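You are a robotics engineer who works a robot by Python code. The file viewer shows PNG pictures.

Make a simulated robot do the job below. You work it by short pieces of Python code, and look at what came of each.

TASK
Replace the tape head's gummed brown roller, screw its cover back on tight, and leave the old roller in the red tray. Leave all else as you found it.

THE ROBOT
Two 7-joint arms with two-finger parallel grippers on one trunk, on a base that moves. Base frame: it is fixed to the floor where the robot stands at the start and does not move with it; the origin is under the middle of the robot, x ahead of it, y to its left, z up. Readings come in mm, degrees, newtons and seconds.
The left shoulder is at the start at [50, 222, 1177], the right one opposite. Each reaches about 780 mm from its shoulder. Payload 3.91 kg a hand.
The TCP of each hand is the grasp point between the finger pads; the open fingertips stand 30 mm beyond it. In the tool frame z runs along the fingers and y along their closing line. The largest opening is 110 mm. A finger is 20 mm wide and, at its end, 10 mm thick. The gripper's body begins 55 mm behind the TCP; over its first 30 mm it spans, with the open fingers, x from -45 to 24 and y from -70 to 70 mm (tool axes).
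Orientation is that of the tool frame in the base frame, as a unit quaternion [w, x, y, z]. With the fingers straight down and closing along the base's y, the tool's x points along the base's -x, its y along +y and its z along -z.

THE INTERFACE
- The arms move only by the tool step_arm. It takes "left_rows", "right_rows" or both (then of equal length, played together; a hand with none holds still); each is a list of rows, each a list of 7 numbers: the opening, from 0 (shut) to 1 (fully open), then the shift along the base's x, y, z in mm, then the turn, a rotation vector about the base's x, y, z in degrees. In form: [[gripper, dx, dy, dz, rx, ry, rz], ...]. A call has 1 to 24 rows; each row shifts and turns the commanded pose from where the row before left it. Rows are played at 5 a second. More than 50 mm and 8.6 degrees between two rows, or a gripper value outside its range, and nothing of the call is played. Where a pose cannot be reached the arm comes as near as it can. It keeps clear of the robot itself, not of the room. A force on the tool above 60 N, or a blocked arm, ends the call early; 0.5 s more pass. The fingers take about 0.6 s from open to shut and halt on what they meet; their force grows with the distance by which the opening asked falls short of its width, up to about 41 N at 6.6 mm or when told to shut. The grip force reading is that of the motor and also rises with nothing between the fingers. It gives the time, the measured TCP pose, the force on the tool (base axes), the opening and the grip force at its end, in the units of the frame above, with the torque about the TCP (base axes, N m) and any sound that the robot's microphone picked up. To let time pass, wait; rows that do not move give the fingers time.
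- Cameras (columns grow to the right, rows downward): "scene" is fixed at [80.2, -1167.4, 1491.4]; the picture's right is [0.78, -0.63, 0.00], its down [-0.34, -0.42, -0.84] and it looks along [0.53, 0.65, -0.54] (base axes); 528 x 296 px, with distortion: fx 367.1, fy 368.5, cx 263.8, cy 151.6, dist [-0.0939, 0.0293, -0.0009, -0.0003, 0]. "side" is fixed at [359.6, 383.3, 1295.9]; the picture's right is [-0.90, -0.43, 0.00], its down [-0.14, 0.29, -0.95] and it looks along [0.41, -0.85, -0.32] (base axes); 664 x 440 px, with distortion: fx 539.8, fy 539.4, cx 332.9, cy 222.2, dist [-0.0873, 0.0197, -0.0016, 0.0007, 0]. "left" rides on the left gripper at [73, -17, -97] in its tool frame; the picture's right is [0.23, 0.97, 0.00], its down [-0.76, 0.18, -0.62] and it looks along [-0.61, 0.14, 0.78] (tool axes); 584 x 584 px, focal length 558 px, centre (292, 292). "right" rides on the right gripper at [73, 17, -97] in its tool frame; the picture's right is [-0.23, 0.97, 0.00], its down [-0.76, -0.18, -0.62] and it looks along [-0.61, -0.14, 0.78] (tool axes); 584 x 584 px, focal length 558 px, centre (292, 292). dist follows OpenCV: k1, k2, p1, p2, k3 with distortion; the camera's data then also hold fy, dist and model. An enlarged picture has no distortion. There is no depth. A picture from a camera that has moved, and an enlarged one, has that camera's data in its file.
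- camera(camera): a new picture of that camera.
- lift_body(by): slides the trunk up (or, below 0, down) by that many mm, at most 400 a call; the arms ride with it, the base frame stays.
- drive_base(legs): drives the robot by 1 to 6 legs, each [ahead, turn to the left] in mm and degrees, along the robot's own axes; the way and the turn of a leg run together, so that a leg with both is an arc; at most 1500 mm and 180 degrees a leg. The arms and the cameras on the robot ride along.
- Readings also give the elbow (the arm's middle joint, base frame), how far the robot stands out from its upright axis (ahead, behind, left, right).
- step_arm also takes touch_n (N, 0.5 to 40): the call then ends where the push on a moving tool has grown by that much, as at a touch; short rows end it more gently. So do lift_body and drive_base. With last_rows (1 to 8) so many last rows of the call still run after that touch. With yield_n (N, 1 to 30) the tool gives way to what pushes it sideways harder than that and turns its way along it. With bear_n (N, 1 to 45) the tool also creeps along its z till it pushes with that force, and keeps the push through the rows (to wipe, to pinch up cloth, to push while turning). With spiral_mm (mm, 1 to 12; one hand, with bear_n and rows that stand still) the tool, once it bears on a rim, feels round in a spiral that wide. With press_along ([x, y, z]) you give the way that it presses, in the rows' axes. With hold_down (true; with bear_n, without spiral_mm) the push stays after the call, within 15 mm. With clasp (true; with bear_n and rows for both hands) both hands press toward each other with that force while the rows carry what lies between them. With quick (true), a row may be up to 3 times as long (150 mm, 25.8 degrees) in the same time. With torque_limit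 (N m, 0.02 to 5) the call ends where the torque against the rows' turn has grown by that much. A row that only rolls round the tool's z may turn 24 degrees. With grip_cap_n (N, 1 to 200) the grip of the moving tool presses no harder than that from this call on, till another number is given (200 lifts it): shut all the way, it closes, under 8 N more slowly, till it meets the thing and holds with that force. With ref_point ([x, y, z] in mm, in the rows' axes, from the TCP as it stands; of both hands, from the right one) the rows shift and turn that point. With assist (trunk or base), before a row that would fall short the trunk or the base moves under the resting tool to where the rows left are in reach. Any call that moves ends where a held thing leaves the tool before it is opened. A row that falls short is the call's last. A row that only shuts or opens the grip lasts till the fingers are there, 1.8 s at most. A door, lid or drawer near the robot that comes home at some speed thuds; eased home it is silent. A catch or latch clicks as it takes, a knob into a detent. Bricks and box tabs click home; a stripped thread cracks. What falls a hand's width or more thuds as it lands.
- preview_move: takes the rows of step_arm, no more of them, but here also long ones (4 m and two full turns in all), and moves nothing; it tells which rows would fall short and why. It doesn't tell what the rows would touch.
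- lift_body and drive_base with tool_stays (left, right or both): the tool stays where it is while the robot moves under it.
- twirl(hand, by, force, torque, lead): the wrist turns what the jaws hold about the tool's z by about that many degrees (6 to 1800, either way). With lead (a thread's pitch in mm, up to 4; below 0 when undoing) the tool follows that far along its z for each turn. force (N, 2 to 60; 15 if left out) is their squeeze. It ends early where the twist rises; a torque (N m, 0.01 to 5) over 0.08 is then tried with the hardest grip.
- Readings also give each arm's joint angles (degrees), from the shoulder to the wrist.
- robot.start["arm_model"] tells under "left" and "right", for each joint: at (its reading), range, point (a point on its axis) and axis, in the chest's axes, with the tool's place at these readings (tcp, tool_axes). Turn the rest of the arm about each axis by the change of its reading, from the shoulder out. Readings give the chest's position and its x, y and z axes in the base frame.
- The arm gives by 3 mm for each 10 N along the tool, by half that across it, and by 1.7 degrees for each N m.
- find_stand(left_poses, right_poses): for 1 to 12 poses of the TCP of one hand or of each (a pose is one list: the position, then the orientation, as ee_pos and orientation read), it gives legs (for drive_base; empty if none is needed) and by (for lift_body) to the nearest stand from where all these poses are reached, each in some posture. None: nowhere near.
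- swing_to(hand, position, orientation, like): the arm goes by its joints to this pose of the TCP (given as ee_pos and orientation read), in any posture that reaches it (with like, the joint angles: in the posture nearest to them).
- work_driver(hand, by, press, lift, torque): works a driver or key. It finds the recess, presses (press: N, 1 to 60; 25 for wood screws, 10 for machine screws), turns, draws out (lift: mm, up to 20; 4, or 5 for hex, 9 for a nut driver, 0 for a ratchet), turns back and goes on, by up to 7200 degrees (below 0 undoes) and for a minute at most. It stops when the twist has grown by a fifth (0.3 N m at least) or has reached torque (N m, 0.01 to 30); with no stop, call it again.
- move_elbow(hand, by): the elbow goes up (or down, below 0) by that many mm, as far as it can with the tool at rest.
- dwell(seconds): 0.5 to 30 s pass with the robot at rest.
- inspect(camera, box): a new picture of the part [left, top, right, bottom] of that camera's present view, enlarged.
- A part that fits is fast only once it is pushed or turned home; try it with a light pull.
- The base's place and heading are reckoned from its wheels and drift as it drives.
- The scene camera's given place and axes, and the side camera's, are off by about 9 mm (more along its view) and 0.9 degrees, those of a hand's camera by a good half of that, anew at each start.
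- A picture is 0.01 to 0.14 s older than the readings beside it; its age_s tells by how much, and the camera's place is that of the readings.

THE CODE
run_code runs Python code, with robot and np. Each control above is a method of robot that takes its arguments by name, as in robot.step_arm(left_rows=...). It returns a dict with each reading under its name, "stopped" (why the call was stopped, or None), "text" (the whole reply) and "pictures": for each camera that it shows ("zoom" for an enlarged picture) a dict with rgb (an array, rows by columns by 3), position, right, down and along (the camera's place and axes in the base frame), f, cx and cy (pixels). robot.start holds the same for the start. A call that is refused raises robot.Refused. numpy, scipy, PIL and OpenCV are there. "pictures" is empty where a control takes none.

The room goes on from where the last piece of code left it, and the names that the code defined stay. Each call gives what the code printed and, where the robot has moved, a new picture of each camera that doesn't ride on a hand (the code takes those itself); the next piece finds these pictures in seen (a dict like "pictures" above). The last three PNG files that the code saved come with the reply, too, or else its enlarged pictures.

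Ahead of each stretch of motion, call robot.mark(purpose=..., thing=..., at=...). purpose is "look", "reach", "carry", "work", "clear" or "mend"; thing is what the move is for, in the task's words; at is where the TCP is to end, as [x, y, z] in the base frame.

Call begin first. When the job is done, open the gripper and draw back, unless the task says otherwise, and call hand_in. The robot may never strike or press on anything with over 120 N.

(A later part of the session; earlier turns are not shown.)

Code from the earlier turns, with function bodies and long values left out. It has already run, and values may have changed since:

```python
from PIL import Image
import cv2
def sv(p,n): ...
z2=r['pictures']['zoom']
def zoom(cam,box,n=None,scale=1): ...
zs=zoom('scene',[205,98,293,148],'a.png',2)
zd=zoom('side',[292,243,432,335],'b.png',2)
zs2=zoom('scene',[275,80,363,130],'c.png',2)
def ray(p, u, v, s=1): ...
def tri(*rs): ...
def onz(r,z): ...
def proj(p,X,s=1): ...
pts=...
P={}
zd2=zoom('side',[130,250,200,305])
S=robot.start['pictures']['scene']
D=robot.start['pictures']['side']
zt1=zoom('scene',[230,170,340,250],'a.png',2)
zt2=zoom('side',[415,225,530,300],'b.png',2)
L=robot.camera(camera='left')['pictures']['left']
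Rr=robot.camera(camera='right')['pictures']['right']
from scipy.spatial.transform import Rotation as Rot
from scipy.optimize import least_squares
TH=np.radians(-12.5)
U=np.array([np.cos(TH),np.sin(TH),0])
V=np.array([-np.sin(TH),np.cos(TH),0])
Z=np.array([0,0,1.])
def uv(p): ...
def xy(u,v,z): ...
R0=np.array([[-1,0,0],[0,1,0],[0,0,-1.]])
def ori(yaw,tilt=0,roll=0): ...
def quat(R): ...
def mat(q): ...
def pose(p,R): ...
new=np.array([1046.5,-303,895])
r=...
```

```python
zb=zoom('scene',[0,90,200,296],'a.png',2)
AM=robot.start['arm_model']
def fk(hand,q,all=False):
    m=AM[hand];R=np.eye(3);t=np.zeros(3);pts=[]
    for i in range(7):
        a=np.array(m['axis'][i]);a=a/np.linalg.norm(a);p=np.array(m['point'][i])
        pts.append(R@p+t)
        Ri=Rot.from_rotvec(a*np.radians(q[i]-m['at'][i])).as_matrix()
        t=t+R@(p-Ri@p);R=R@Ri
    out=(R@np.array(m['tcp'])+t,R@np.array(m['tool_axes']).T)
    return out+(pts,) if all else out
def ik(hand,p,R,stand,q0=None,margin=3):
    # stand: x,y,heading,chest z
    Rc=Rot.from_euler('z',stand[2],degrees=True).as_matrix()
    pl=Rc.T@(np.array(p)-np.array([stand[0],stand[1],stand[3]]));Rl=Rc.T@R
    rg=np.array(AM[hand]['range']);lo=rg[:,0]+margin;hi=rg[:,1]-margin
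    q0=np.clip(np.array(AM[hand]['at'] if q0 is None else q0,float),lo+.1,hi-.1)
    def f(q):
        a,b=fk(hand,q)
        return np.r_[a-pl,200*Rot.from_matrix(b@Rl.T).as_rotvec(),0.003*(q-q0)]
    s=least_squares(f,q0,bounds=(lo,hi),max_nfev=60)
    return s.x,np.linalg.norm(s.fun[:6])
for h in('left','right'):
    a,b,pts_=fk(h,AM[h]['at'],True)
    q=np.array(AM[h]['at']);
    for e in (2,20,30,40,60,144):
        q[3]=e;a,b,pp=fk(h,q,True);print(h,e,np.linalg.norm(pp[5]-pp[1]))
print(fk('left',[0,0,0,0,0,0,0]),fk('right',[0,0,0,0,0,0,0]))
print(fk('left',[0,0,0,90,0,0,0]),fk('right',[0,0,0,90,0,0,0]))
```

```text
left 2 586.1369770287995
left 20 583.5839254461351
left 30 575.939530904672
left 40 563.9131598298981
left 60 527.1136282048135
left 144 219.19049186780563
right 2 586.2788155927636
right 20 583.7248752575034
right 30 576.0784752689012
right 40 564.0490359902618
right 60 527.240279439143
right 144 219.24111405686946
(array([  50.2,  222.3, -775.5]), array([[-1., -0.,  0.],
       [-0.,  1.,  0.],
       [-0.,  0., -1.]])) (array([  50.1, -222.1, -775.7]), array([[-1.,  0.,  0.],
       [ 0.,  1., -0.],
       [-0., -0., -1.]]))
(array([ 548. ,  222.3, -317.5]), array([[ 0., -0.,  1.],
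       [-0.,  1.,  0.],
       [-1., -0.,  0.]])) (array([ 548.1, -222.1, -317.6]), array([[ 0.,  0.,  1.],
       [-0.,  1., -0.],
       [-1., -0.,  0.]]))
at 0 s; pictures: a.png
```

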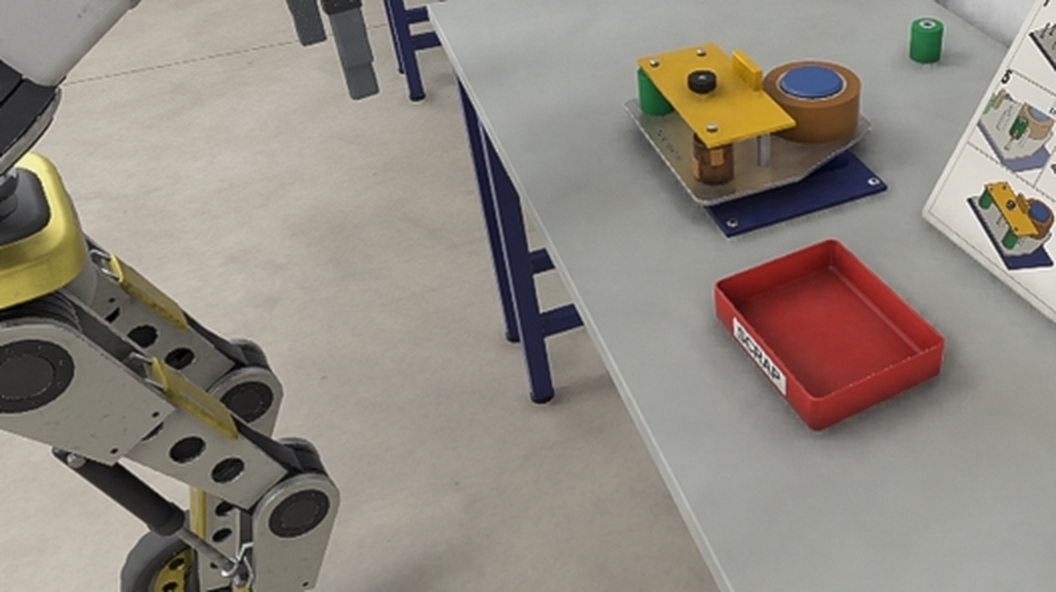

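```python
st=robot.start
def toR(p,R,stand):
    Rc=Rot.from_euler('z',stand[2],degrees=True).as_matrix()
    return Rc.T@(np.array(p)-np.array([stand[0],stand[1],0])),Rc.T@R
def longrows(p0,Rs,seq):
    rows=[]
    for p,R in seq:
        rows.append([1.0]+list(map(float,p-p0))+list(map(float,np.degrees(Rot.from_matrix(R@Rs.T).as_rotvec()))));p0,Rs=p,R
    return rows
def job(t=28,yo=-40):
    Ls=[(xy(700,20,1090),ori(-102.5)),(xy(757,-185,1040),ori(-102.5)),(xy(757,-185,982),ori(-102.5)),(xy(757,100,1030),ori(-102.5)),(xy(757,100,892),ori(-102.5)),(xy(740,50,1030),ori(-80)),
    (xy(676,-269,1030),ori(yo,t)),(xy(676,-269,935),ori(yo,t)),(xy(676,-269,1030),ori(yo,t)),(xy(677,-505,1000),ori(-65,t)),(xy(677,-505,895),ori(-65,t)),(xy(800,-200,1060),ori(-30,t)),(xy(1060,-69,980),ori(-15,t)),(xy(1083,-69,892),ori(-15,t))]
    Rs=[(xy(701,-185,1060),ori(-12.5)),(xy(701,-185,983),ori(-12.5))]
    return Ls,Rs
for (u,v,h) in [(310,-215,-22),(310,-215,-28),(300,-200,-30)]:
    c=xy(u,v,0);stand=[c[0],c[1],h-12.5,1177];print('== stand',np.array(stand))
    Ls,Rs=job()
    for hand,seq in(('left',Ls),('right',Rs)):
        q=None
        for p,R in seq:
            q,e=ik(hand,p,R,stand,q);print(hand,uv(p),q,round(e,1))
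        rows=longrows(np.array(st[hand+'_ee_pos']),mat(st[hand+'_orientation']),[toR(p,R,stand) for p,R in seq])
        print(robot.preview_move(**{hand+'_rows':rows})['text'])
```

```text
== stand [ 256.1 -277.   -34.5 1177. ]
left [ 700.   20. 1090.] [  98.7   80.5  -72.4  141.   -73.7  112.  -169. ] 92.4
left [ 757. -185. 1040.] [  86.9   47.2  -75.6  118.1  -90.   104.  -169. ] 41.8
left [ 757. -185.  982.] [ 110.2   46.1 -115.7  120.4  -90.    75.5 -169. ] 38.8
left [ 757.  100. 1030.] [ 143.5   80.  -144.   137.7 -100.2  100.1 -169. ] 152.1
left [757. 100. 892.] [ 107.8   80.2 -144.   128.7 -131.6   74.1 -169. ] 124.7
left [ 740.   50. 1030.] [ 152.3   88.1 -144.   132.4  -90.   101.1 -169. ] 70.8
left [ 676. -269. 1030.] [ 137.5   22.6 -129.5  136.3 -101.5   52.9  -73.6] 0.0
left [ 676. -269.  935.] [ 118.4   18.3 -135.   134.2 -126.2   57.1  -58.4] 0.0
left [ 676. -269. 1030.] [ 130.4   27.3 -123.   136.3 -103.3   60.9  -75.8] 0.0
left [ 677. -505. 1000.] [ 109.2   -4.2 -111.9   88.9  -96.9   54.8 -111.5] 0.0
left [ 677. -505.  895.] [  97.3   -8.  -120.4   84.6 -110.2   48.3 -104. ] 0.0
left [ 800. -200. 1060.] [ 128.5   48.3 -124.2  122.8  -99.2   66.3 -101.4] 0.0
left [1060.  -69.  980.] [ 101.1   43.2 -120.3   57.1  -87.1   52.2 -143.7] 0.0
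left [1083.  -69.  892.] [  85.8   34.4 -116.1   37.1  -81.4   44.5 -153.6] 0.0
left hand would fall short: row 1, 2, 3, 4, 5, 6, 7 (row 1: joint 7 at its end (1 is at the shoulder); short by 91.0 mm and 15.0 degrees; another posture of the arm reaches the last pose; with assist the robot looks for a place from which the rows are in reach)
right [ 701. -185. 1060.] [ -63.   144.    76.6  126.5  -73.6   45.9 -114.4] 208.2
right [ 701. -185.  983.] [ -63.   144.    66.9  129.1  -80.2   38.8 -113.4] 222.8
right hand would fall short: row 1, 2 (row 1: the arm would meet the other arm; short by 310.0 mm and 12.0 degrees; no clear posture reaches the last pose from here; it does with the tool turned by [28.0, -12.0, 0.0] degrees about the base axes; with assist the robot looks for a place from which the rows are in reach)
== stand [ 256.1 -277.   -40.5 1177. ]
left [ 700.   20. 1090.] [ 154.    87.3 -127.1  141.   -70.   112.  -169. ] 94.9
left [ 757. -185. 1040.] [  78.5   54.6  -65.   122.2  -90.   109.1 -169. ] 35.0
left [ 757. -185.  982.] [ 113.3   54.9 -119.   124.7  -90.    76.7 -169. ] 33.3
left [ 757.  100. 1030.] [ -14.2  144.   -58.2  110.9 -161.   -37.4 -142.2] 81.9
left [757. 100. 892.] [ -37.2  144.   -42.5  116.1 -161.   -14.7 -133.7] 4.7
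left [ 740.   50. 1030.] [  -7.7  144.   -54.3  126.  -161.   -20.2 -118.4] 94.0
left [ 676. -269. 1030.] [ -52.2  144.    58.8  141.  -105.    68.2  -73.9] 0.8
left [ 676. -269.  935.] [ -63.   144.    45.2  140.6 -128.7   60.4  -65.2] 20.8
left [ 676. -269. 1030.] [ -52.2  144.    58.8  141.  -105.    68.2  -73.9] 0.8
left [ 677. -505. 1000.] [ -63.   144.    61.9  122.1 -107.    36.3 -111.2] 137.8
left [ 677. -505.  895.] [ -63.   144.    48.8  123.8 -119.7   26.6 -103.1] 178.9
left [ 800. -200. 1060.] [-32.7 131.7  34.  128.1 -96.   57.2 -98.1] 0.0
left [1060.  -69.  980.] [ -59.7  138.4   19.4   65.7  -61.3   36.1 -145.6] 0.0
left [1083.  -69.  892.] [ -63.   144.     4.7   70.3  -50.2   16.3 -146.1] 46.4
left hand would fall short: row 1, 2, 3, 4, 5, 6, 7, 8, 10, 11, 12, 14 (row 1: joint 7 at its end (1 is at the shoulder); short by 92.0 mm and 12.0 degrees; another posture of the arm reaches the last pose; with assist the robot looks for a place from which the rows are in reach)
right [ 701. -185. 1060.] [ -63.   144.    77.3  128.7  -74.    42.7 -117.7] 235.4
right [ 701. -185.  983.] [ -63.   144.    68.   131.2  -80.7   36.5 -116.7] 250.2
right hand would fall short: row 1, 2 (row 1: the arm would meet the other arm; short by 337.0 mm and 16.0 degrees; no clear posture reaches the last pose from here; with assist the robot looks for a place from which the rows are in reach)
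== stand [ 249.6 -260.2  -42.5 1177. ]
left [ 700.   20. 1090.] [ 166.9   88.  -140.   141.   -70.8  112.  -169. ] 90.1
left [ 757. -185. 1040.] [  80.8   55.4  -67.9  120.5  -90.   107.4 -169. ] 35.0
left [ 757. -185.  982.] [ 112.    55.4 -117.6  122.8  -90.    77.5 -169. ] 33.2
left [ 757.  100. 1030.] [ -14.1  144.   -58.4  110.9 -161.   -37.4 -140.4] 81.8
left [757. 100. 892.] [ -37.1  144.   -42.7  116.1 -161.   -14.7 -131.8] 4.4
left [ 740.   50. 1030.] [  -7.9  144.   -54.2  125.7 -161.   -20.6 -116.3] 93.9
left [ 676. -269. 1030.] [ -51.7  144.    57.4  139.1 -104.8   67.6  -74.1] 0.0
left [ 676. -269.  935.] [ -63.   144.    45.3  138.6 -127.4   60.1  -65.5] 19.8
left [ 676. -269. 1030.] [ -51.7  144.    57.4  139.1 -104.8   67.6  -74.1] 0.0
left [ 677. -505. 1000.] [ -63.   144.    61.2  120.  -106.4   36.2 -111.6] 137.3
left [ 677. -505.  895.] [ -63.   144.    48.4  121.8 -118.7   26.5 -103.4] 178.4
left [ 800. -200. 1060.] [-33.2 132.   33.6 126.3 -95.7  57.4 -97.8] 0.0
left [1060.  -69.  980.] [ -60.1  138.7   17.9   63.8  -58.8   36.1 -146.3] 0.0
left [1083.  -69.  892.] [ -63.   144.     3.3   69.5  -47.7   16.2 -146.7] 48.2
left hand would fall short: row 1, 2, 3, 4, 5, 6, 7 (row 1: joint 7 at its end (1 is at the shoulder); short by 91.0 mm and 12.0 degrees; another posture of the arm reaches the last pose; with assist the robot looks for a place from which the rows are in reach)
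right [ 701. -185. 1060.] [ -63.   144.    77.   128.   -74.1   42.3 -120.5] 238.9
right [ 701. -185.  983.] [ -63.   144.    67.8  130.5  -80.6   36.2 -119.4] 253.7
right hand would fall short: row 1, 2 (row 1: the arm would meet the other arm; short by 344.0 mm and 17.0 degrees; no clear posture reaches the last pose from here; with assist the robot looks for a place from which the rows are in reach)
at 0 s; pictures: scene, side
```

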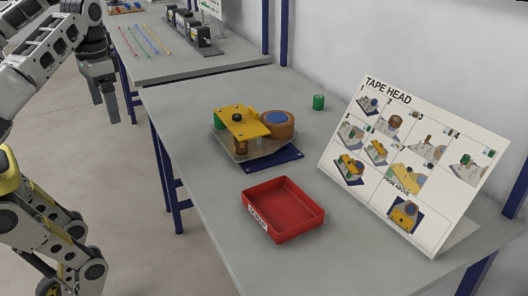

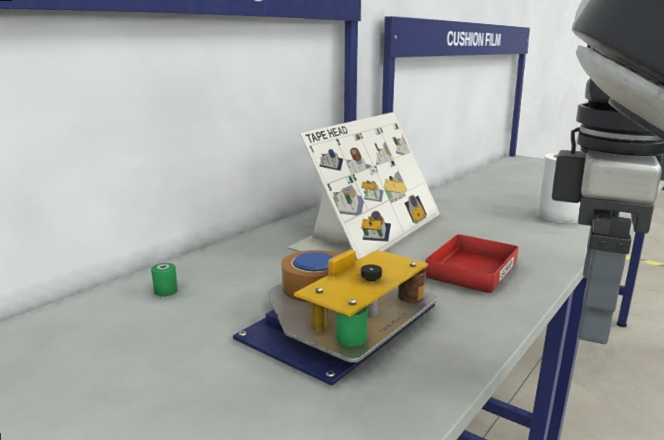

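```python
def T(d,t=0,r=180): return ori(d-12.5,t,r)   # d: direction in table axes; r=180: camera on the side d
def job(t=30):
    Ls=[(xy(740,40,1080),T(-90)),(xy(757,-185,1040),T(-90)),(xy(757,-185,982),T(-90)),(xy(757,110,1030),T(-90)),(xy(757,110,892),T(-90)),(xy(740,50,1030),T(-70)),
    (xy(676,-269,1030),T(-25,t)),(xy(676,-269,935),T(-25,t)),(xy(676,-269,1030),T(-25,t)),(xy(677,-505,1000),T(-60,t)),(xy(677,-505,898),T(-60,t)),(xy(800,-200,1060),T(-20,t)),(xy(1060,-69,980),T(-5,t)),(xy(1087,-69,896),T(-5,t))]
    Rs=[(xy(701,-185,1060),T(0,0,0)),(xy(701,-185,983),T(0,0,0))]
    return Ls,Rs
for (u,v,h) in [(310,-200,-20),(310,-200,-25),(300,-200,-27)]:
    c=xy(u,v,0);stand=[c[0],c[1],h-12.5,1177];print('== stand',np.array(stand))
    Ls,Rs=job()
    for hand,seq in(('left',Ls),('right',Rs)):
        q=AM['left']['at']
        for p,R in seq:
            q,e=ik(hand,p,R,stand,q);print(hand,uv(p),q,round(e,1))
    rl=longrows(np.array(st['left_ee_pos']),mat(st['left_orientation']),[toR(p,R,stand) for p,R in Ls])
    rr=longrows(np.array(st['right_ee_pos']),mat(st['right_orientation']),[toR(p,R,stand) for p,R in Rs])
    print(robot.preview_move(left_rows=rl)['text'])
    print(robot.preview_move(left_rows=[rl[0],[1,0,0,0,0,0,0]],right_rows=rr)['text'])
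```

```text
== stand [ 259.4 -262.4  -32.5 1177. ]
left [ 740.   40. 1080.] [114.9  86.5 -96.2 120.7 -78.9 105.2 -34.3] 0.0
left [ 757. -185. 1040.] [103.7  44.5 -96.7 109.  -79.9  89.7  -6.2] 0.0
left [ 757. -185.  982.] [  97.7   44.6 -100.5  109.9  -86.5   83.4   -5.3] 0.0
left [ 757.  110. 1030.] [102.7  96.  -93.2 115.2 -87.1  99.1 -50.5] 0.0
left [757. 110. 892.] [  89.6   93.6 -108.5  112.7  -97.5   72.6  -49.7] 0.0
left [ 740.   50. 1030.] [103.5  90.3 -94.4 122.8 -85.1  97.7 -17.1] 0.0
left [ 676. -269. 1030.] [  98.9   29.9  -94.   132.8 -113.8   89.4   98.8] 0.0
left [ 676. -269.  935.] [  87.7   28.4 -105.7  130.5 -132.5   84.5  103.2] 0.0
left [ 676. -269. 1030.] [  98.4   29.9  -93.5  132.8 -113.9   89.9   98.6] 0.0
left [ 677. -505. 1000.] [  91.4   -3.1  -93.8   85.  -112.1   67.    53.6] 0.0
left [ 677. -505.  898.] [  81.1   -4.6 -102.    80.5 -122.4   58.6   56.5] 0.0
left [ 800. -200. 1060.] [ 102.2   49.2  -94.1  120.9 -109.3   81.1   73.7] 0.0
left [1060.  -69.  980.] [  88.3   41.8  -94.1   55.9 -104.6   59.3   34.3] 0.0
left [1087.  -69.  896.] [  78.3   30.1  -91.5   32.1 -100.3   49.2   22.2] 0.0
right [ 701. -185. 1060.] [ 108.4  -12.6  -95.8   74.8  -70.    85.5 -114.3] 0.0
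right [ 701. -185.  983.] [ 101.2  -13.5 -102.7   76.7  -75.5   78.  -112.6] 0.0
every row is in reach
right hand would fall short: row 1, 2 (row 1: joint 1, 2 at its end (1 is at the shoulder); short by 237.0 mm and 9.0 degrees; no clear posture reaches the last pose from here; it does with the base 600.0 mm ahead and 0.0 to the left; with assist the robot looks for a place from which the rows are in reach)
== stand [ 259.4 -262.4  -37.5 1177. ]
left [ 740.   40. 1080.] [113.1  95.  -91.7 123.8 -79.4 108.7 -34.4] 0.0
left [ 757. -185. 1040.] [101.9  52.3 -93.9 113.8 -81.1  92.1  -3.6] 0.0
left [ 757. -185.  982.] [ 95.7  52.6 -97.9 114.8 -88.2  85.5  -3.1] 0.0
left [ 757.  110. 1030.] [ 99.8 104.9 -89.1 117.8 -87.4 100.3 -51.8] 0.0
left [757. 110. 892.] [  89.1  102.6 -108.5  115.3  -98.4   72.5  -51. ] 0.0
left [ 740.   50. 1030.] [101.2  99.3 -90.7 125.9 -85.4  99.4 -18. ] 0.0
left [ 676. -269. 1030.] [  93.5   35.4  -88.9  136.9 -115.3   95.7  100. ] 0.0
left [ 676. -269.  935.] [  82.3   34.7 -101.5  134.5 -135.1   89.8  103.1] 0.0
left [ 676. -269. 1030.] [  93.4   35.4  -88.8  136.9 -115.3   95.9   99.9] 0.0
left [ 677. -505. 1000.] [  88.7    3.3  -90.9   90.2 -115.9   71.1   56.3] 0.0
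left [ 677. -505.  898.] [  78.7    2.2  -98.8   85.9 -126.6   62.5   58.9] 0.0
left [ 800. -200. 1060.] [  97.4   56.7  -88.2  125.4 -110.8   85.8   74.2] 0.0
left [1060.  -69.  980.] [  86.1   51.6  -89.8   63.6 -108.5   61.4   37. ] 0.0
left [1087.  -69.  896.] [  76.8   42.1  -89.2   44.6 -105.6   50.2   29.1] 0.0
right [ 701. -185. 1060.] [ 108.5  -18.8  -95.1   69.1  -69.7   86.1 -118.5] 0.0
right [ 701. -185.  983.] [ 101.   -19.7 -102.3   71.1  -74.7   78.5 -116.9] 0.0
every row is in reach
right hand would fall short: row 1, 2 (row 1: joint 1, 2 at its end (1 is at the shoulder); short by 267.0 mm and 12.0 degrees; no clear posture reaches the last pose from here; it does with the tool turned by [28.0, -10.0, 0.0] degrees about the base axes; with assist the robot looks for a place from which the rows are in reach)
== stand [ 249.6 -260.2  -39.5 1177. ]
left [ 740.   40. 1080.] [112.5  97.2 -90.7 122.8 -80.3 109.6 -35.7] 0.0
left [ 757. -185. 1040.] [101.4  55.2 -93.4 113.6 -81.7  92.9  -4.6] 0.0
left [ 757. -185.  982.] [ 95.2  55.5 -97.2 114.5 -88.6  86.1  -4.2] 0.0
left [ 757.  110. 1030.] [ 99.  106.7 -88.3 116.5 -87.7 100.4 -53. ] 0.0
left [757. 110. 892.] [  89.3  104.5 -108.5  114.   -97.9   72.5  -52.3] 0.0
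left [ 740.   50. 1030.] [100.5 101.5 -89.8 124.8 -85.7  99.8 -19.4] 0.0
left [ 676. -269. 1030.] [  93.1   38.9  -88.6  137.3 -115.5   95.6   98.8] 0.0
left [ 676. -269.  935.] [  81.6   38.3 -100.7  134.9 -135.5   89.4  102. ] 0.0
left [ 676. -269. 1030.] [  92.9   38.9  -88.4  137.3 -115.6   95.8   98.7] 0.0
left [ 677. -505. 1000.] [  88.3    6.5  -90.4   91.1 -116.2   71.4   55.8] 0.0
left [ 677. -505.  898.] [  78.2    5.3  -97.8   86.7 -126.9   62.8   58.4] 0.0
left [ 800. -200. 1060.] [  98.9   59.7  -90.   125.2 -110.5   84.8   73.2] 0.0
left [1060.  -69.  980.] [  86.8   53.5  -91.2   62.2 -107.    60.5   35.8] 0.0
left [1087.  -69.  896.] [  77.    43.5  -90.1   42.4 -103.2   49.4   27.2] 0.0
right [ 701. -185. 1060.] [ 103.7  -20.   -90.    67.   -76.5   89.2 -119.9] 7.6
right [ 701. -185.  983.] [  89.2  -20.   -90.    68.6  -90.9   88.6 -118.4] 7.0
every row is in reach
right hand would fall short: row 1, 2 (row 1: joint 2 at its end (1 is at the shoulder); short by 284.0 mm and 13.0 degrees; no clear posture reaches the last pose from here; with assist the robot looks for a place from which the rows are in reach)
at 0 s; pictures: scene, side
```

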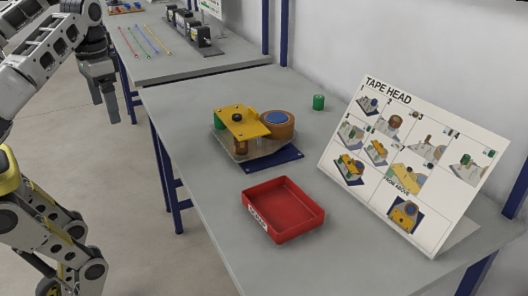

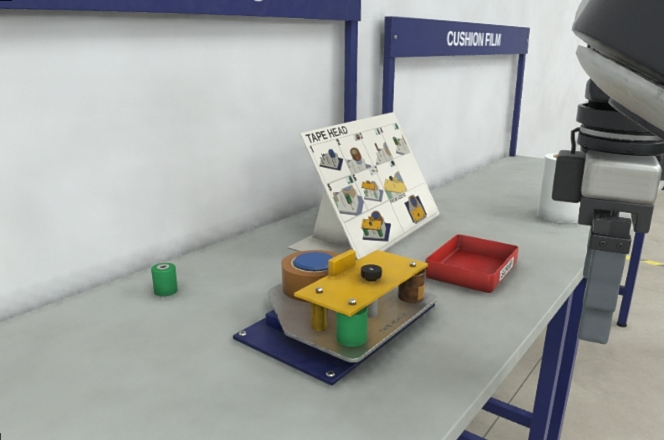

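```python
def job(t=32):
    Ls=[(xy(790,70,1080),T(-90)),(xy(757,-185,1040),T(-90)),(xy(757,-185,982),T(-90)),(xy(830,110,1030),T(-90)),(xy(830,110,892),T(-90)),(xy(800,50,1030),T(-70)),
    (xy(676,-269,1030),T(-25,t)),(xy(676,-269,935),T(-25,t)),(xy(676,-269,1030),T(-25,t)),(xy(677,-500,1000),T(-60,t)),(xy(677,-500,898),T(-60,t)),(xy(800,-200,1060),T(-20,t)),(xy(1060,-69,980),T(-8,t)),(xy(1087,-69,896),T(-8,t))]
    Rs=[(xy(701,-185,1060),T(0,0,0)),(xy(701,-185,983),T(0,0,0))]
    return Ls,Rs
c=xy(315,-155,0);stand=[c[0],c[1],-22-12.5,1177];print('== stand',np.array(stand))
Ls,Rs=job()
for hand,seq in(('left',Ls),('right',Rs)):
    q=AM['left']['at']
    for p,R in seq:
        q,e=ik(hand,p,R,stand,q);print(hand,uv(p),q,round(e,1))
rl=longrows(np.array(st['left_ee_pos']),mat(st['left_orientation']),[toR(p,R,stand) for p,R in Ls])
print(robot.preview_move(left_rows=rl)['text'])
def legs_end(legs,x=0.2,y=-0.6,h=-0.2):
    for a,t in legs:
        tr=np.radians(t);ch=a*(np.sinc(tr/2/np.pi));x+=ch*np.cos(np.radians(h)+tr/2);y+=ch*np.sin(np.radians(h)+tr/2);h+=t
    return np.array([x,y,h])
s=least_squares(lambda w:legs_end([[40,w[0]],[w[1],w[2]]])-np.array(stand[:3]),[-45,300,10]);print(s.x)
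LEGS=[[40.,float(s.x[0])],[float(s.x[1]),float(s.x[2])]]
# more still pictures of the start for later comparison
zA=zoom('scene',[70,60,158,130],'a.png',2)
zB=zoom('side',[228,290,368,385],'b.png',2)
zC=zoom('scene',[215,128,308,180],'c.png',2)
```

```text
== stand [ 274.  -219.5  -34.5 1177. ]
left [ 790.   70. 1080.] [115.3  81.9 -99.2 112.3 -80.6 103.4 -36.9] 0.0
left [ 757. -185. 1040.] [104.5  38.8 -98.  106.1 -78.8  88.1  -1.7] 0.0
left [ 757. -185.  982.] [  98.8   38.7 -101.8  107.   -85.3   82.1   -0.8] 0.0
left [ 830.  110. 1030.] [104.9  83.6 -98.1 103.1 -86.9  96.2 -48.4] 0.0
left [830. 110. 892.] [  90.2   81.3 -108.3  100.7  -93.4   72.3  -48. ] 0.0
left [ 800.   50. 1030.] [105.1  79.6 -98.3 112.6 -85.   95.  -15. ] 0.0
left [ 676. -269. 1030.] [ 100.7   22.2  -96.2  127.6 -114.7   89.5  103.7] 0.0
left [ 676. -269.  935.] [  90.    20.2 -107.7  125.2 -131.6   84.7  108.8] 0.0
left [ 676. -269. 1030.] [ 100.1   22.3  -95.7  127.6 -115.    90.   103.5] 0.0
left [ 677. -500. 1000.] [  92.    -7.8  -95.3   77.7 -112.4   64.4   54.3] 0.0
left [ 677. -500.  898.] [  81.6   -9.6 -103.4   72.8 -122.    55.9   57.5] 0.0
left [ 800. -200. 1060.] [ 106.6   42.6  -99.8  119.4 -110.4   79.4   81.5] 0.0
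left [1060.  -69.  980.] [  91.3   42.1 -100.4   61.3 -104.7   56.1   40.2] 0.0
left [1087.  -69.  896.] [  80.5   32.5  -98.7   40.9 -101.1   46.    30.7] 0.0
right [ 701. -185. 1060.] [ 108.3   -6.5  -95.9   81.   -70.7   85.3 -116.2] 0.0
right [ 701. -185.  983.] [ 101.2   -7.4 -102.6   82.9  -76.9   77.7 -114.4] 0.0
every row is in reach
[-46.3 313.7  12. ]
at 0 s; pictures: scene, side, a.png, b.png, c.png
```

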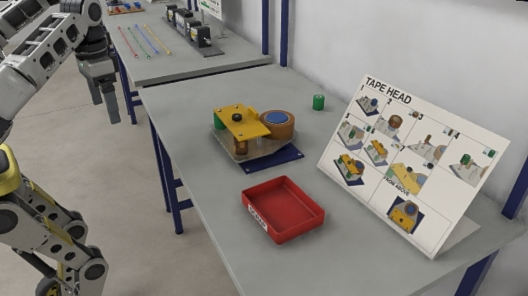

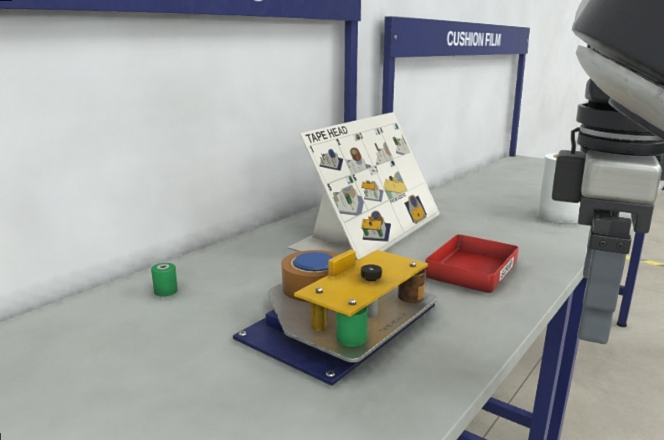

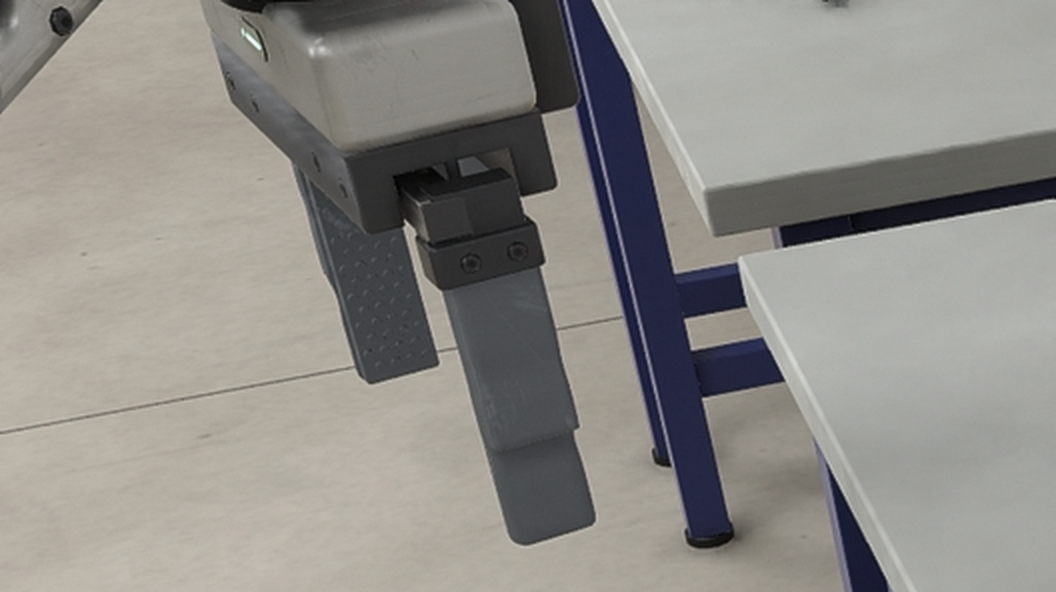

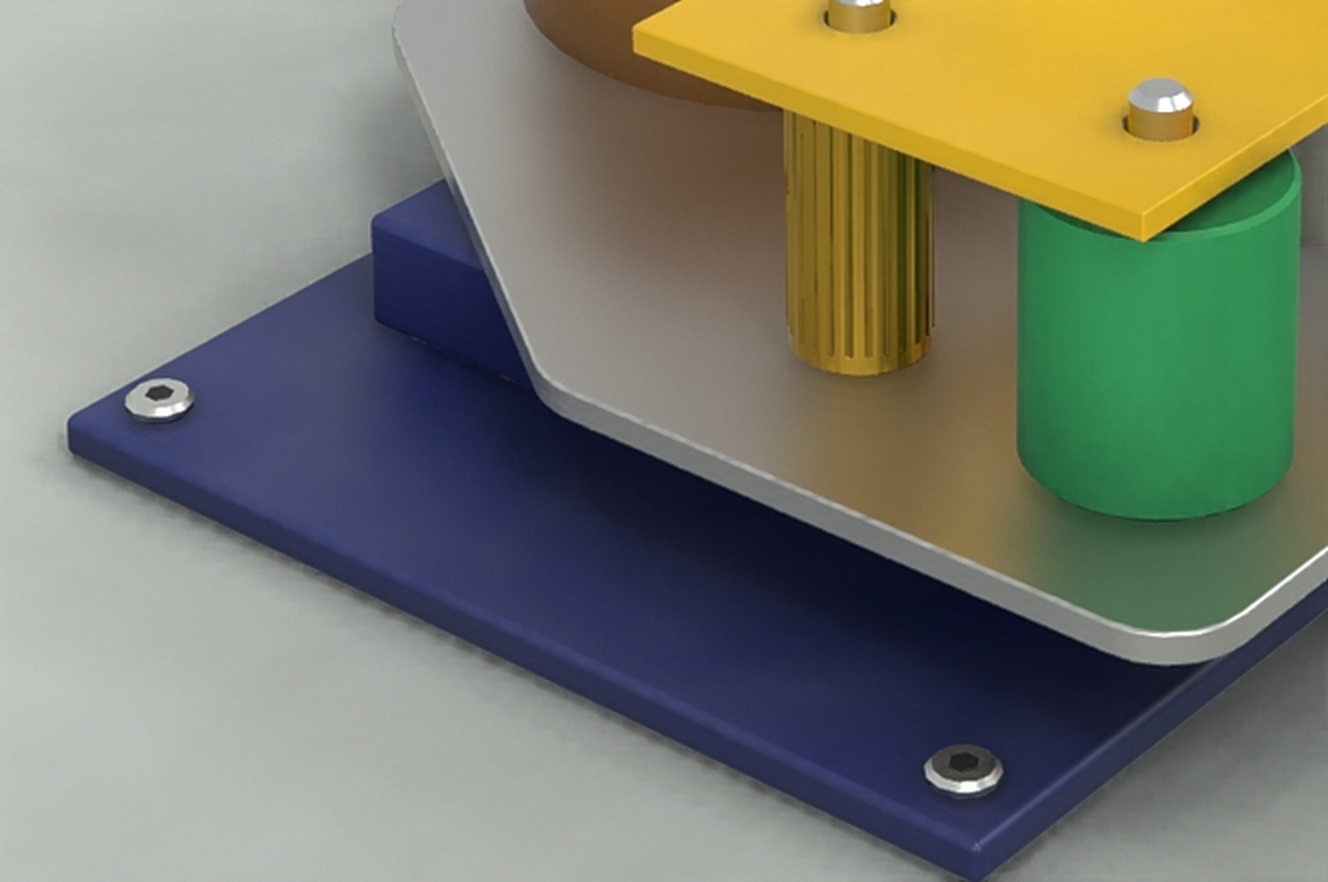

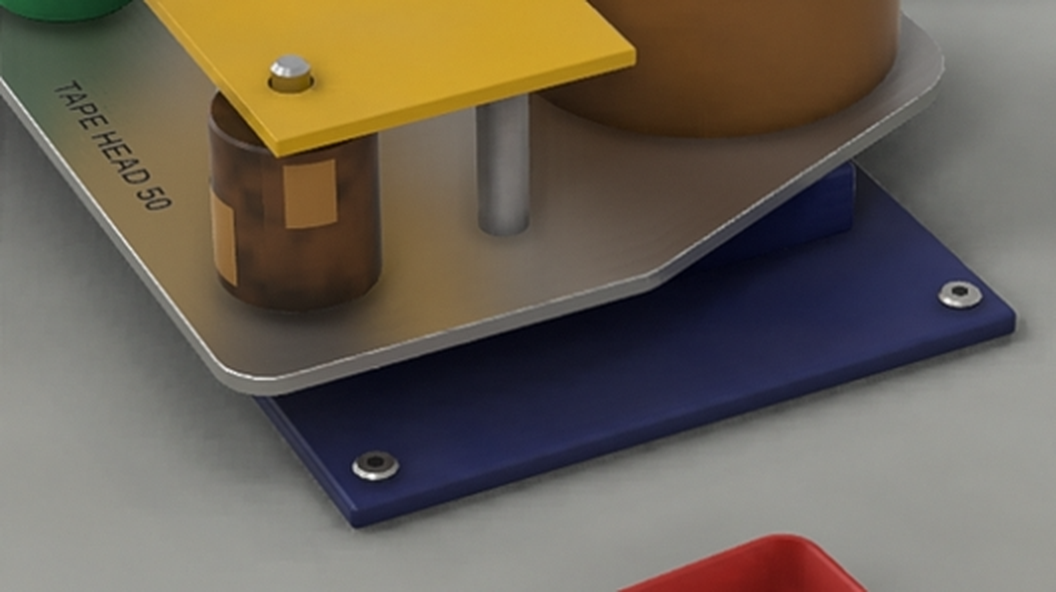

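```python
robot.mark(purpose='reach',thing="tape head's cover nut",at=[645,-332,983])
st=robot.drive_base(legs=LEGS);print(st['text']);print(st['pictures'].keys())
HP=[]
def hpic(hand,n=None,scale=2):
    r=robot.camera(camera=hand);p=r['pictures'][hand]
    p['hand']=hand;p['tcp']=np.array(st[hand+'_ee_pos'],float);p['R']=mat(st[hand+'_orientation']);HP.append(p)
    if n:
        im=Image.fromarray(np.asarray(p['rgb']).astype(np.uint8));im.resize((im.width*scale,im.height*scale),Image.LANCZOS).save(n)
    return p
l1=hpic('left','a.png')
```

```text
clock: 4.5
left_ee_pos: [515.5, -446.3, 1121.4]
left_orientation: [0.0, 0.287, 0.958, 0.0]
left_force: [-0.2, -0.3, -0.4]
left_moment: [-0.02, 0.0, 0.02]
left_gripper_width: 110.2
left_gripper_force: 0.1
left_joint angles: [116.9, 4.3, -91.6, 94.8, -63.3, 88.3, -90.2]
left_elbow: [656.6, -191.9, 1312.7]
right_ee_pos: [269.4, -664.4, 1154.3]
right_orientation: [0.0, 0.287, 0.958, 0.0]
right_force: [0.0, 0.6, 0.5]
right_moment: [0.0, 0.01, 0.04]
right_gripper_width: 110.1
right_gripper_force: 0.1
right_joint angles: [47.3, 102.2, -14.6, 125.1, -62.5, 111.2, -146.3]
right_elbow: [8.2, -646.7, 1231.3]
trunk travel left (down, up): [-419.0, 64.0]
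robot x, y, heading: [270.6, -210.4, -33.4]
stands out: [391.0, 293.0, 293.0, 582.0]
chest position: [270.1, -209.5, 1176.9]
chest axes: [[0.8359, -0.5489, -0.0002], [0.5489, 0.8359, -0.0001], [0.0002, -0.0001, 1.0]]
dict_keys([])
at 4 s; pictures: scene, side, a.png
```

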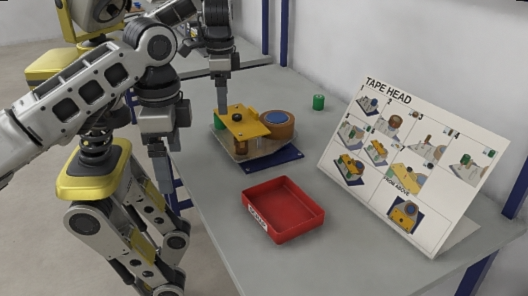

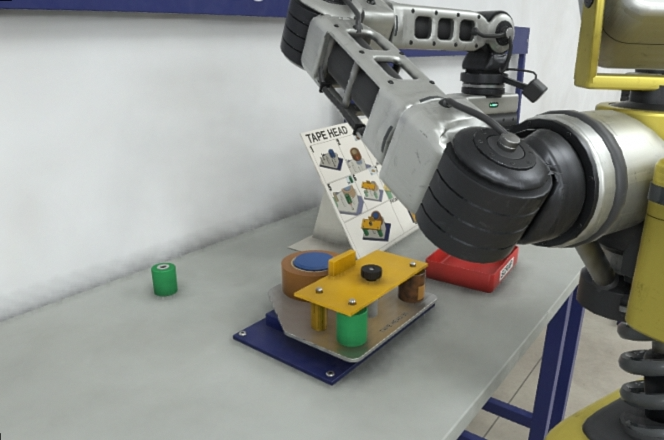

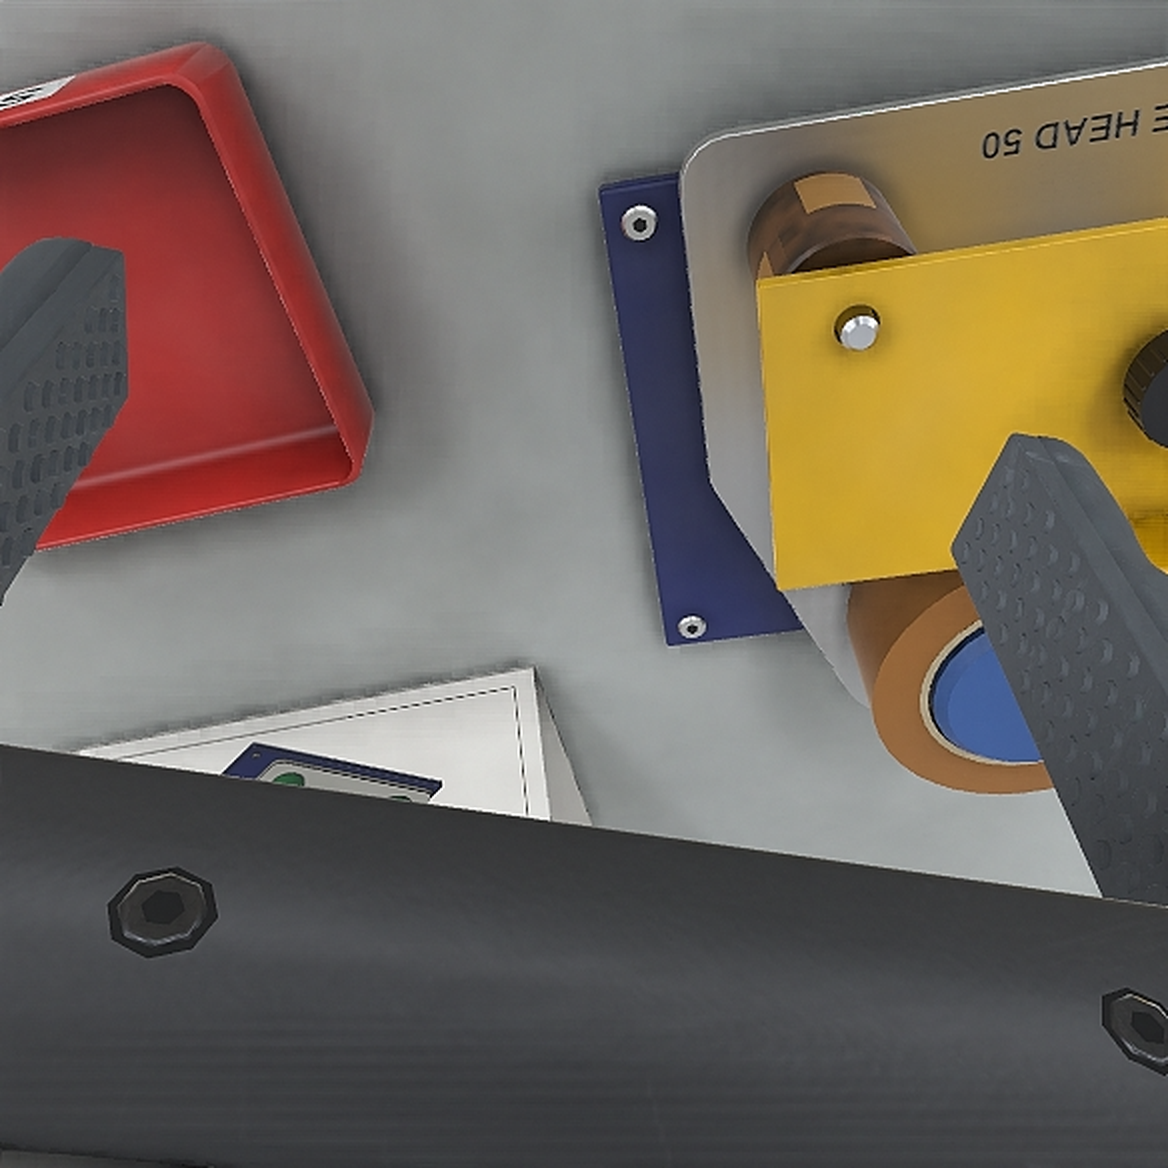

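```python
from scipy.spatial.transform import Slerp
from scipy.ndimage import gaussian_filter1d
def cur(hand): return np.array(st[hand+'_ee_pos'],float),mat(st[hand+'_orientation'])
def path(hand,wps,g0,g1=None,vmax=42,wmax=8.0,rnd=25,acc=2.5,gspan=(0,1),start=None):
    """rows through waypoints [(p,R)], corners rounded by about rnd mm, eased at both ends"""
    p0,Rs=start if start else cur(hand)
    ps=[p0]+[np.array(w[0],float) for w in wps];Rl=[Rs]+[w[1] for w in wps]
    d=[max(np.linalg.norm(ps[i+1]-ps[i])/vmax,np.degrees(Rot.from_matrix(Rl[i+1]@Rl[i].T).magnitude())/wmax,1e-3) for i in range(len(wps))]
    s=np.r_[0,np.cumsum(d)];N=2001;ss=np.linspace(0,s[-1],N)
    pp=np.array([np.interp(ss,s,np.array(ps)[:,k]) for k in range(3)]).T
    qq=Slerp(s,Rot.from_matrix(np.array(Rl)))(ss).as_quat()
    for i in range(1,N):
        if qq[i]@qq[i-1]<0: qq[i]*=-1
    X=np.c_[pp,qq]
    if len(wps)>1 and rnd>0:
        sig=min(rnd/vmax/s[-1]*N,N/5)
        E=np.r_[2*X[0]-X[:0:-1],X,2*X[-1]-X[-2::-1]]
        X=gaussian_filter1d(E,sig,axis=0)[N-1:2*N-1]
    n=int(np.ceil(s[-1]+min(acc,s[-1]+0.5)));ta=max(min(n-s[-1],n/2),1e-3)
    t=np.linspace(0,n,1001);v=np.minimum(1,np.minimum(t/ta,(n-t)/ta));c=np.r_[0,np.cumsum((v[1:]+v[:-1])/2)];c/=c[-1]
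    fr=np.interp(np.arange(1,n+1),t,c);rows=[];pl,Rp=p0,Rs
    g1=g0 if g1 is None else g1
    for f in fr:
        x=X[int(round(f*(N-1)))];R=Rot.from_quat(x[3:]).as_matrix()
        g=g0+(g1-g0)*np.clip((f-gspan[0])/(gspan[1]-gspan[0]),0,1)
        rows.append([float(g)]+[float(a) for a in x[:3]-pl]+[float(a) for a in np.degrees(Rot.from_matrix(R@Rp.T).as_rotvec())]);pl,Rp=x[:3],R
    return rows
def show(hand):
    p,R=cur(hand)
    print(hand,'pos',p,'uv',uv(p),'zaxis',np.round(R[:,2],4).tolist(),'yaw',round(np.degrees(np.arctan2(-R[0,1],R[1,1])),2),'F',st[hand+'_force'],'M',list(st[hand+'_moment']),'w',st[hand+'_gripper_width'],'gf',st[hand+'_gripper_force'],'q',st[hand+'_joint angles'],'chest',st['chest position'],'stopped',st['stopped'])
def play(hand,rows,**kw):
    global st
    for i in range(0,len(rows),24):
        st=robot.step_arm(**{hand+'_rows':rows[i:i+24]},**kw)
        extra=[l for l in st['text'].split('\n') if not l.startswith(('left_','right_','clock','trunk travel','robot x','stands out','chest '))]
        if extra: print(extra)
        if st['stopped']: break
    show(hand);return st
l1z=zoom('left',[280,70,480,330]);l1z.update(hand='left',tcp=l1['tcp'],R=l1['R'])
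Lwait=xy(790,70,1080)
rows=path('left',[(Lwait,T(-90))],1.0,0.36,gspan=(0.3,0.9));print(len(rows))
pv=robot.preview_move(left_rows=rows)['text'];print(pv)
if 'every row' in pv:
    robot.mark(purpose='reach',thing="tape head's cover",at=Lwait.tolist())
    play('left',rows)
    p0,Rs=cur('right')
    for via in ([],[(p0+np.array([120,0,-100]),Rs)],[(p0+np.array([40,-10,-170]),Rs),(xy(560,-450,985),Rs)]):
        print(robot.preview_move(right_rows=longrows(p0,Rs,via+[(xy(701,-185,1040),T(0,0,0))]))['text'])
```

```text
17
every row is in reach
["left joints allow a turn about the tool's z of: [130.0, -210.0]"]
left pos [ 784.2 -101.2 1079.7] uv [ 787.5   70.9 1079.7] zaxis [-0.0019, -0.0041, -1.0] yaw 77.82 F [-1.0, 0.1, 0.1] M [-0.02, 0.02, 0.03] w 39.9 gf 0.1 q [125.4, 77.5, -111.9, 110.4, -78.4, 99.2, -36.5] chest [270.2, -209.7, 1177.0] stopped None
right hand would fall short: row 1 (row 1: joint 1, 2 at its end (1 is at the shoulder); short by 197.0 mm and 8.0 degrees; another posture of the arm reaches the last pose; with assist the robot looks for a place from which the rows are in reach)
right hand would fall short: row 2 (row 2: joint 1, 2 at its end (1 is at the shoulder); short by 196.0 mm and 9.0 degrees; another posture of the arm reaches the last pose; with assist the robot looks for a place from which the rows are in reach)
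every row is in reach
at 8 s; pictures: scene, side, 056_zoom.png
```

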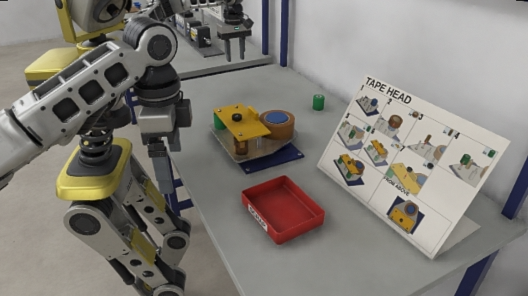

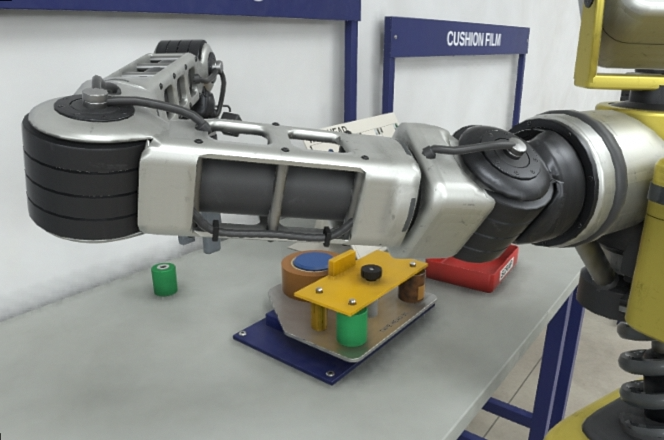

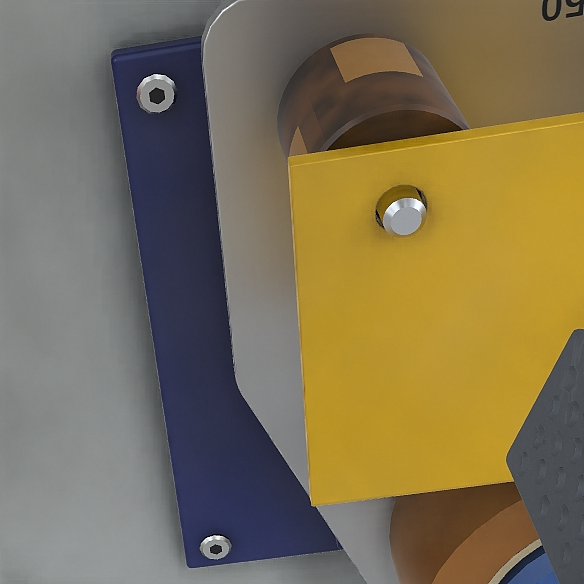

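```python
def stand_now():
    ca=np.array(st['chest axes']);c=st['chest position']
    return [c[0],c[1],np.degrees(np.arctan2(ca[0][1],ca[0][0])),c[2]]
def w_(p):
    s=stand_now();return Rot.from_euler('z',s[2],degrees=True).apply(p)+np.array([s[0],s[1],s[3]])
Rn=T(-90,0,0);ph=xy(701,-185,1040)
q1,e=ik('right',ph,Rn,stand_now(),[112,-7,-103,81,-70,80,-26]);print(q1,e)
q0=np.array(st['right_joint angles'])
for f in np.linspace(0,1,11):
    a,b,pp=fk('right',q0+f*(q1-q0),True);print(uv(w_(a)),uv(w_(pp[3])),np.round(b[:,2],2))
print(uv(onz(ray(l1z,405,217),954)),uv(onz(ray(l1z,289,160),948)),uv(onz(ray(l1z,313,506),948)))
```

```text
[ 110.1   -4.8 -102.1   82.7  -68.    79.7  -27.5] 1.138133259406196e-05
[ 408.  -592.2 1153.5] [ 145.5 -634.  1230.9] [ 0. -0. -1.]
[ 452.4 -580.8 1132.8] [ 181.3 -653.9 1191.9] [ 0.   0.2 -1. ]
[ 500.7 -557.6 1117.9] [ 227.9 -665.6 1162.7] [-0.   0.3 -0.9]
[ 548.9 -522.3 1108.9] [ 281.8 -668.3 1145. ] [-0.1  0.5 -0.9]
[ 592.9 -476.2 1104.3] [ 339.  -661.1 1139.7] [-0.1  0.5 -0.9]
[ 629.1 -422.  1101.6] [ 395.2 -643.9 1146.3] [-0.2  0.5 -0.8]
[ 655.9 -363.9 1097.7] [ 446.6 -616.8 1163.2] [-0.2  0.5 -0.9]
[ 673.5 -306.6 1090. ] [ 490.  -580.3 1187.8] [-0.2  0.4 -0.9]
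[ 684.2 -255.3 1077. ] [ 523.  -535.7 1217. ] [-0.2  0.2 -0.9]
[ 691.9 -214.  1059.4] [ 544.1 -484.6 1247. ] [-0.1  0.1 -1. ]
[ 701. -185. 1040.] [ 553.1 -429.  1274.4] [ 0. -0. -1.]
[ 661.1 -260.8  954. ] [ 646.5 -286.   948. ] [ 748.7 -283.1  948. ]
at 8 s; pictures: none, as the robot has not moved
```

```python
ph=xy(690,-179,1035)
q1,e=ik('right',ph,Rn,stand_now(),[113,-5,-106,84,-68,78,-27])
robot.mark(purpose='reach',thing="cover's thumb nut",at=xy(690,-179,983).tolist())
st=robot.swing_to(hand='right',position=ph.tolist(),orientation=quat(Rn),like=q1.tolist());print(st['text']);show('right')
r1=hpic('right','a.png')
s1=zoom('scene',[195,75,283,135],'b.png',2)
d1=zoom('side',[310,225,430,305],'c.png',2)
```

```text
clock: 12.5
left_ee_pos: [783.9, -101.5, 1079.6]
left_orientation: [-0.002, -0.627, 0.779, -0.001]
left_force: [0.8, -0.2, 0.0]
left_moment: [0.02, -0.02, -0.05]
left_gripper_width: 39.9
left_gripper_force: 0.1
left_joint angles: [125.4, 77.5, -112.0, 110.6, -78.5, 99.1, -36.5]
left_elbow: [651.8, 148.6, 1219.1]
right_ee_pos: [634.3, -323.4, 1035.0]
right_orientation: [-0.002, 0.781, 0.624, -0.001]
right_force: [-0.8, 0.1, 0.7]
right_moment: [-0.03, 0.01, 0.01]
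right_gripper_width: 110.1
right_gripper_force: 0.2
right_joint angles: [110.9, -5.1, -103.1, 84.7, -67.2, 78.0, -25.7]
right_elbow: [447.4, -532.6, 1277.1]
trunk travel left (down, up): [-419.0, 64.0]
robot x, y, heading: [271.0, -210.7, -33.4]
stands out: [439.0, 293.0, 573.0, 293.0]
chest position: [269.8, -209.0, 1177.3]
chest axes: [[0.8359, -0.5489, 0.0], [0.5489, 0.8359, 0.0], [0.0, 0.0, 1.0]]
right pos [ 634.3 -323.4 1035. ] uv [ 689.3 -178.4 1035. ] zaxis [-0.0041, 0.0019, -1.0] yaw -102.75 F [-0.8, 0.1, 0.7] M [-0.03, 0.01, 0.01] w 110.1 gf 0.2 q [110.9, -5.1, -103.1, 84.7, -67.2, 78.0, -25.7] chest [269.8, -209.0, 1177.3] stopped None
at 12 s; pictures: scene, side, a.png, b.png, c.png
```

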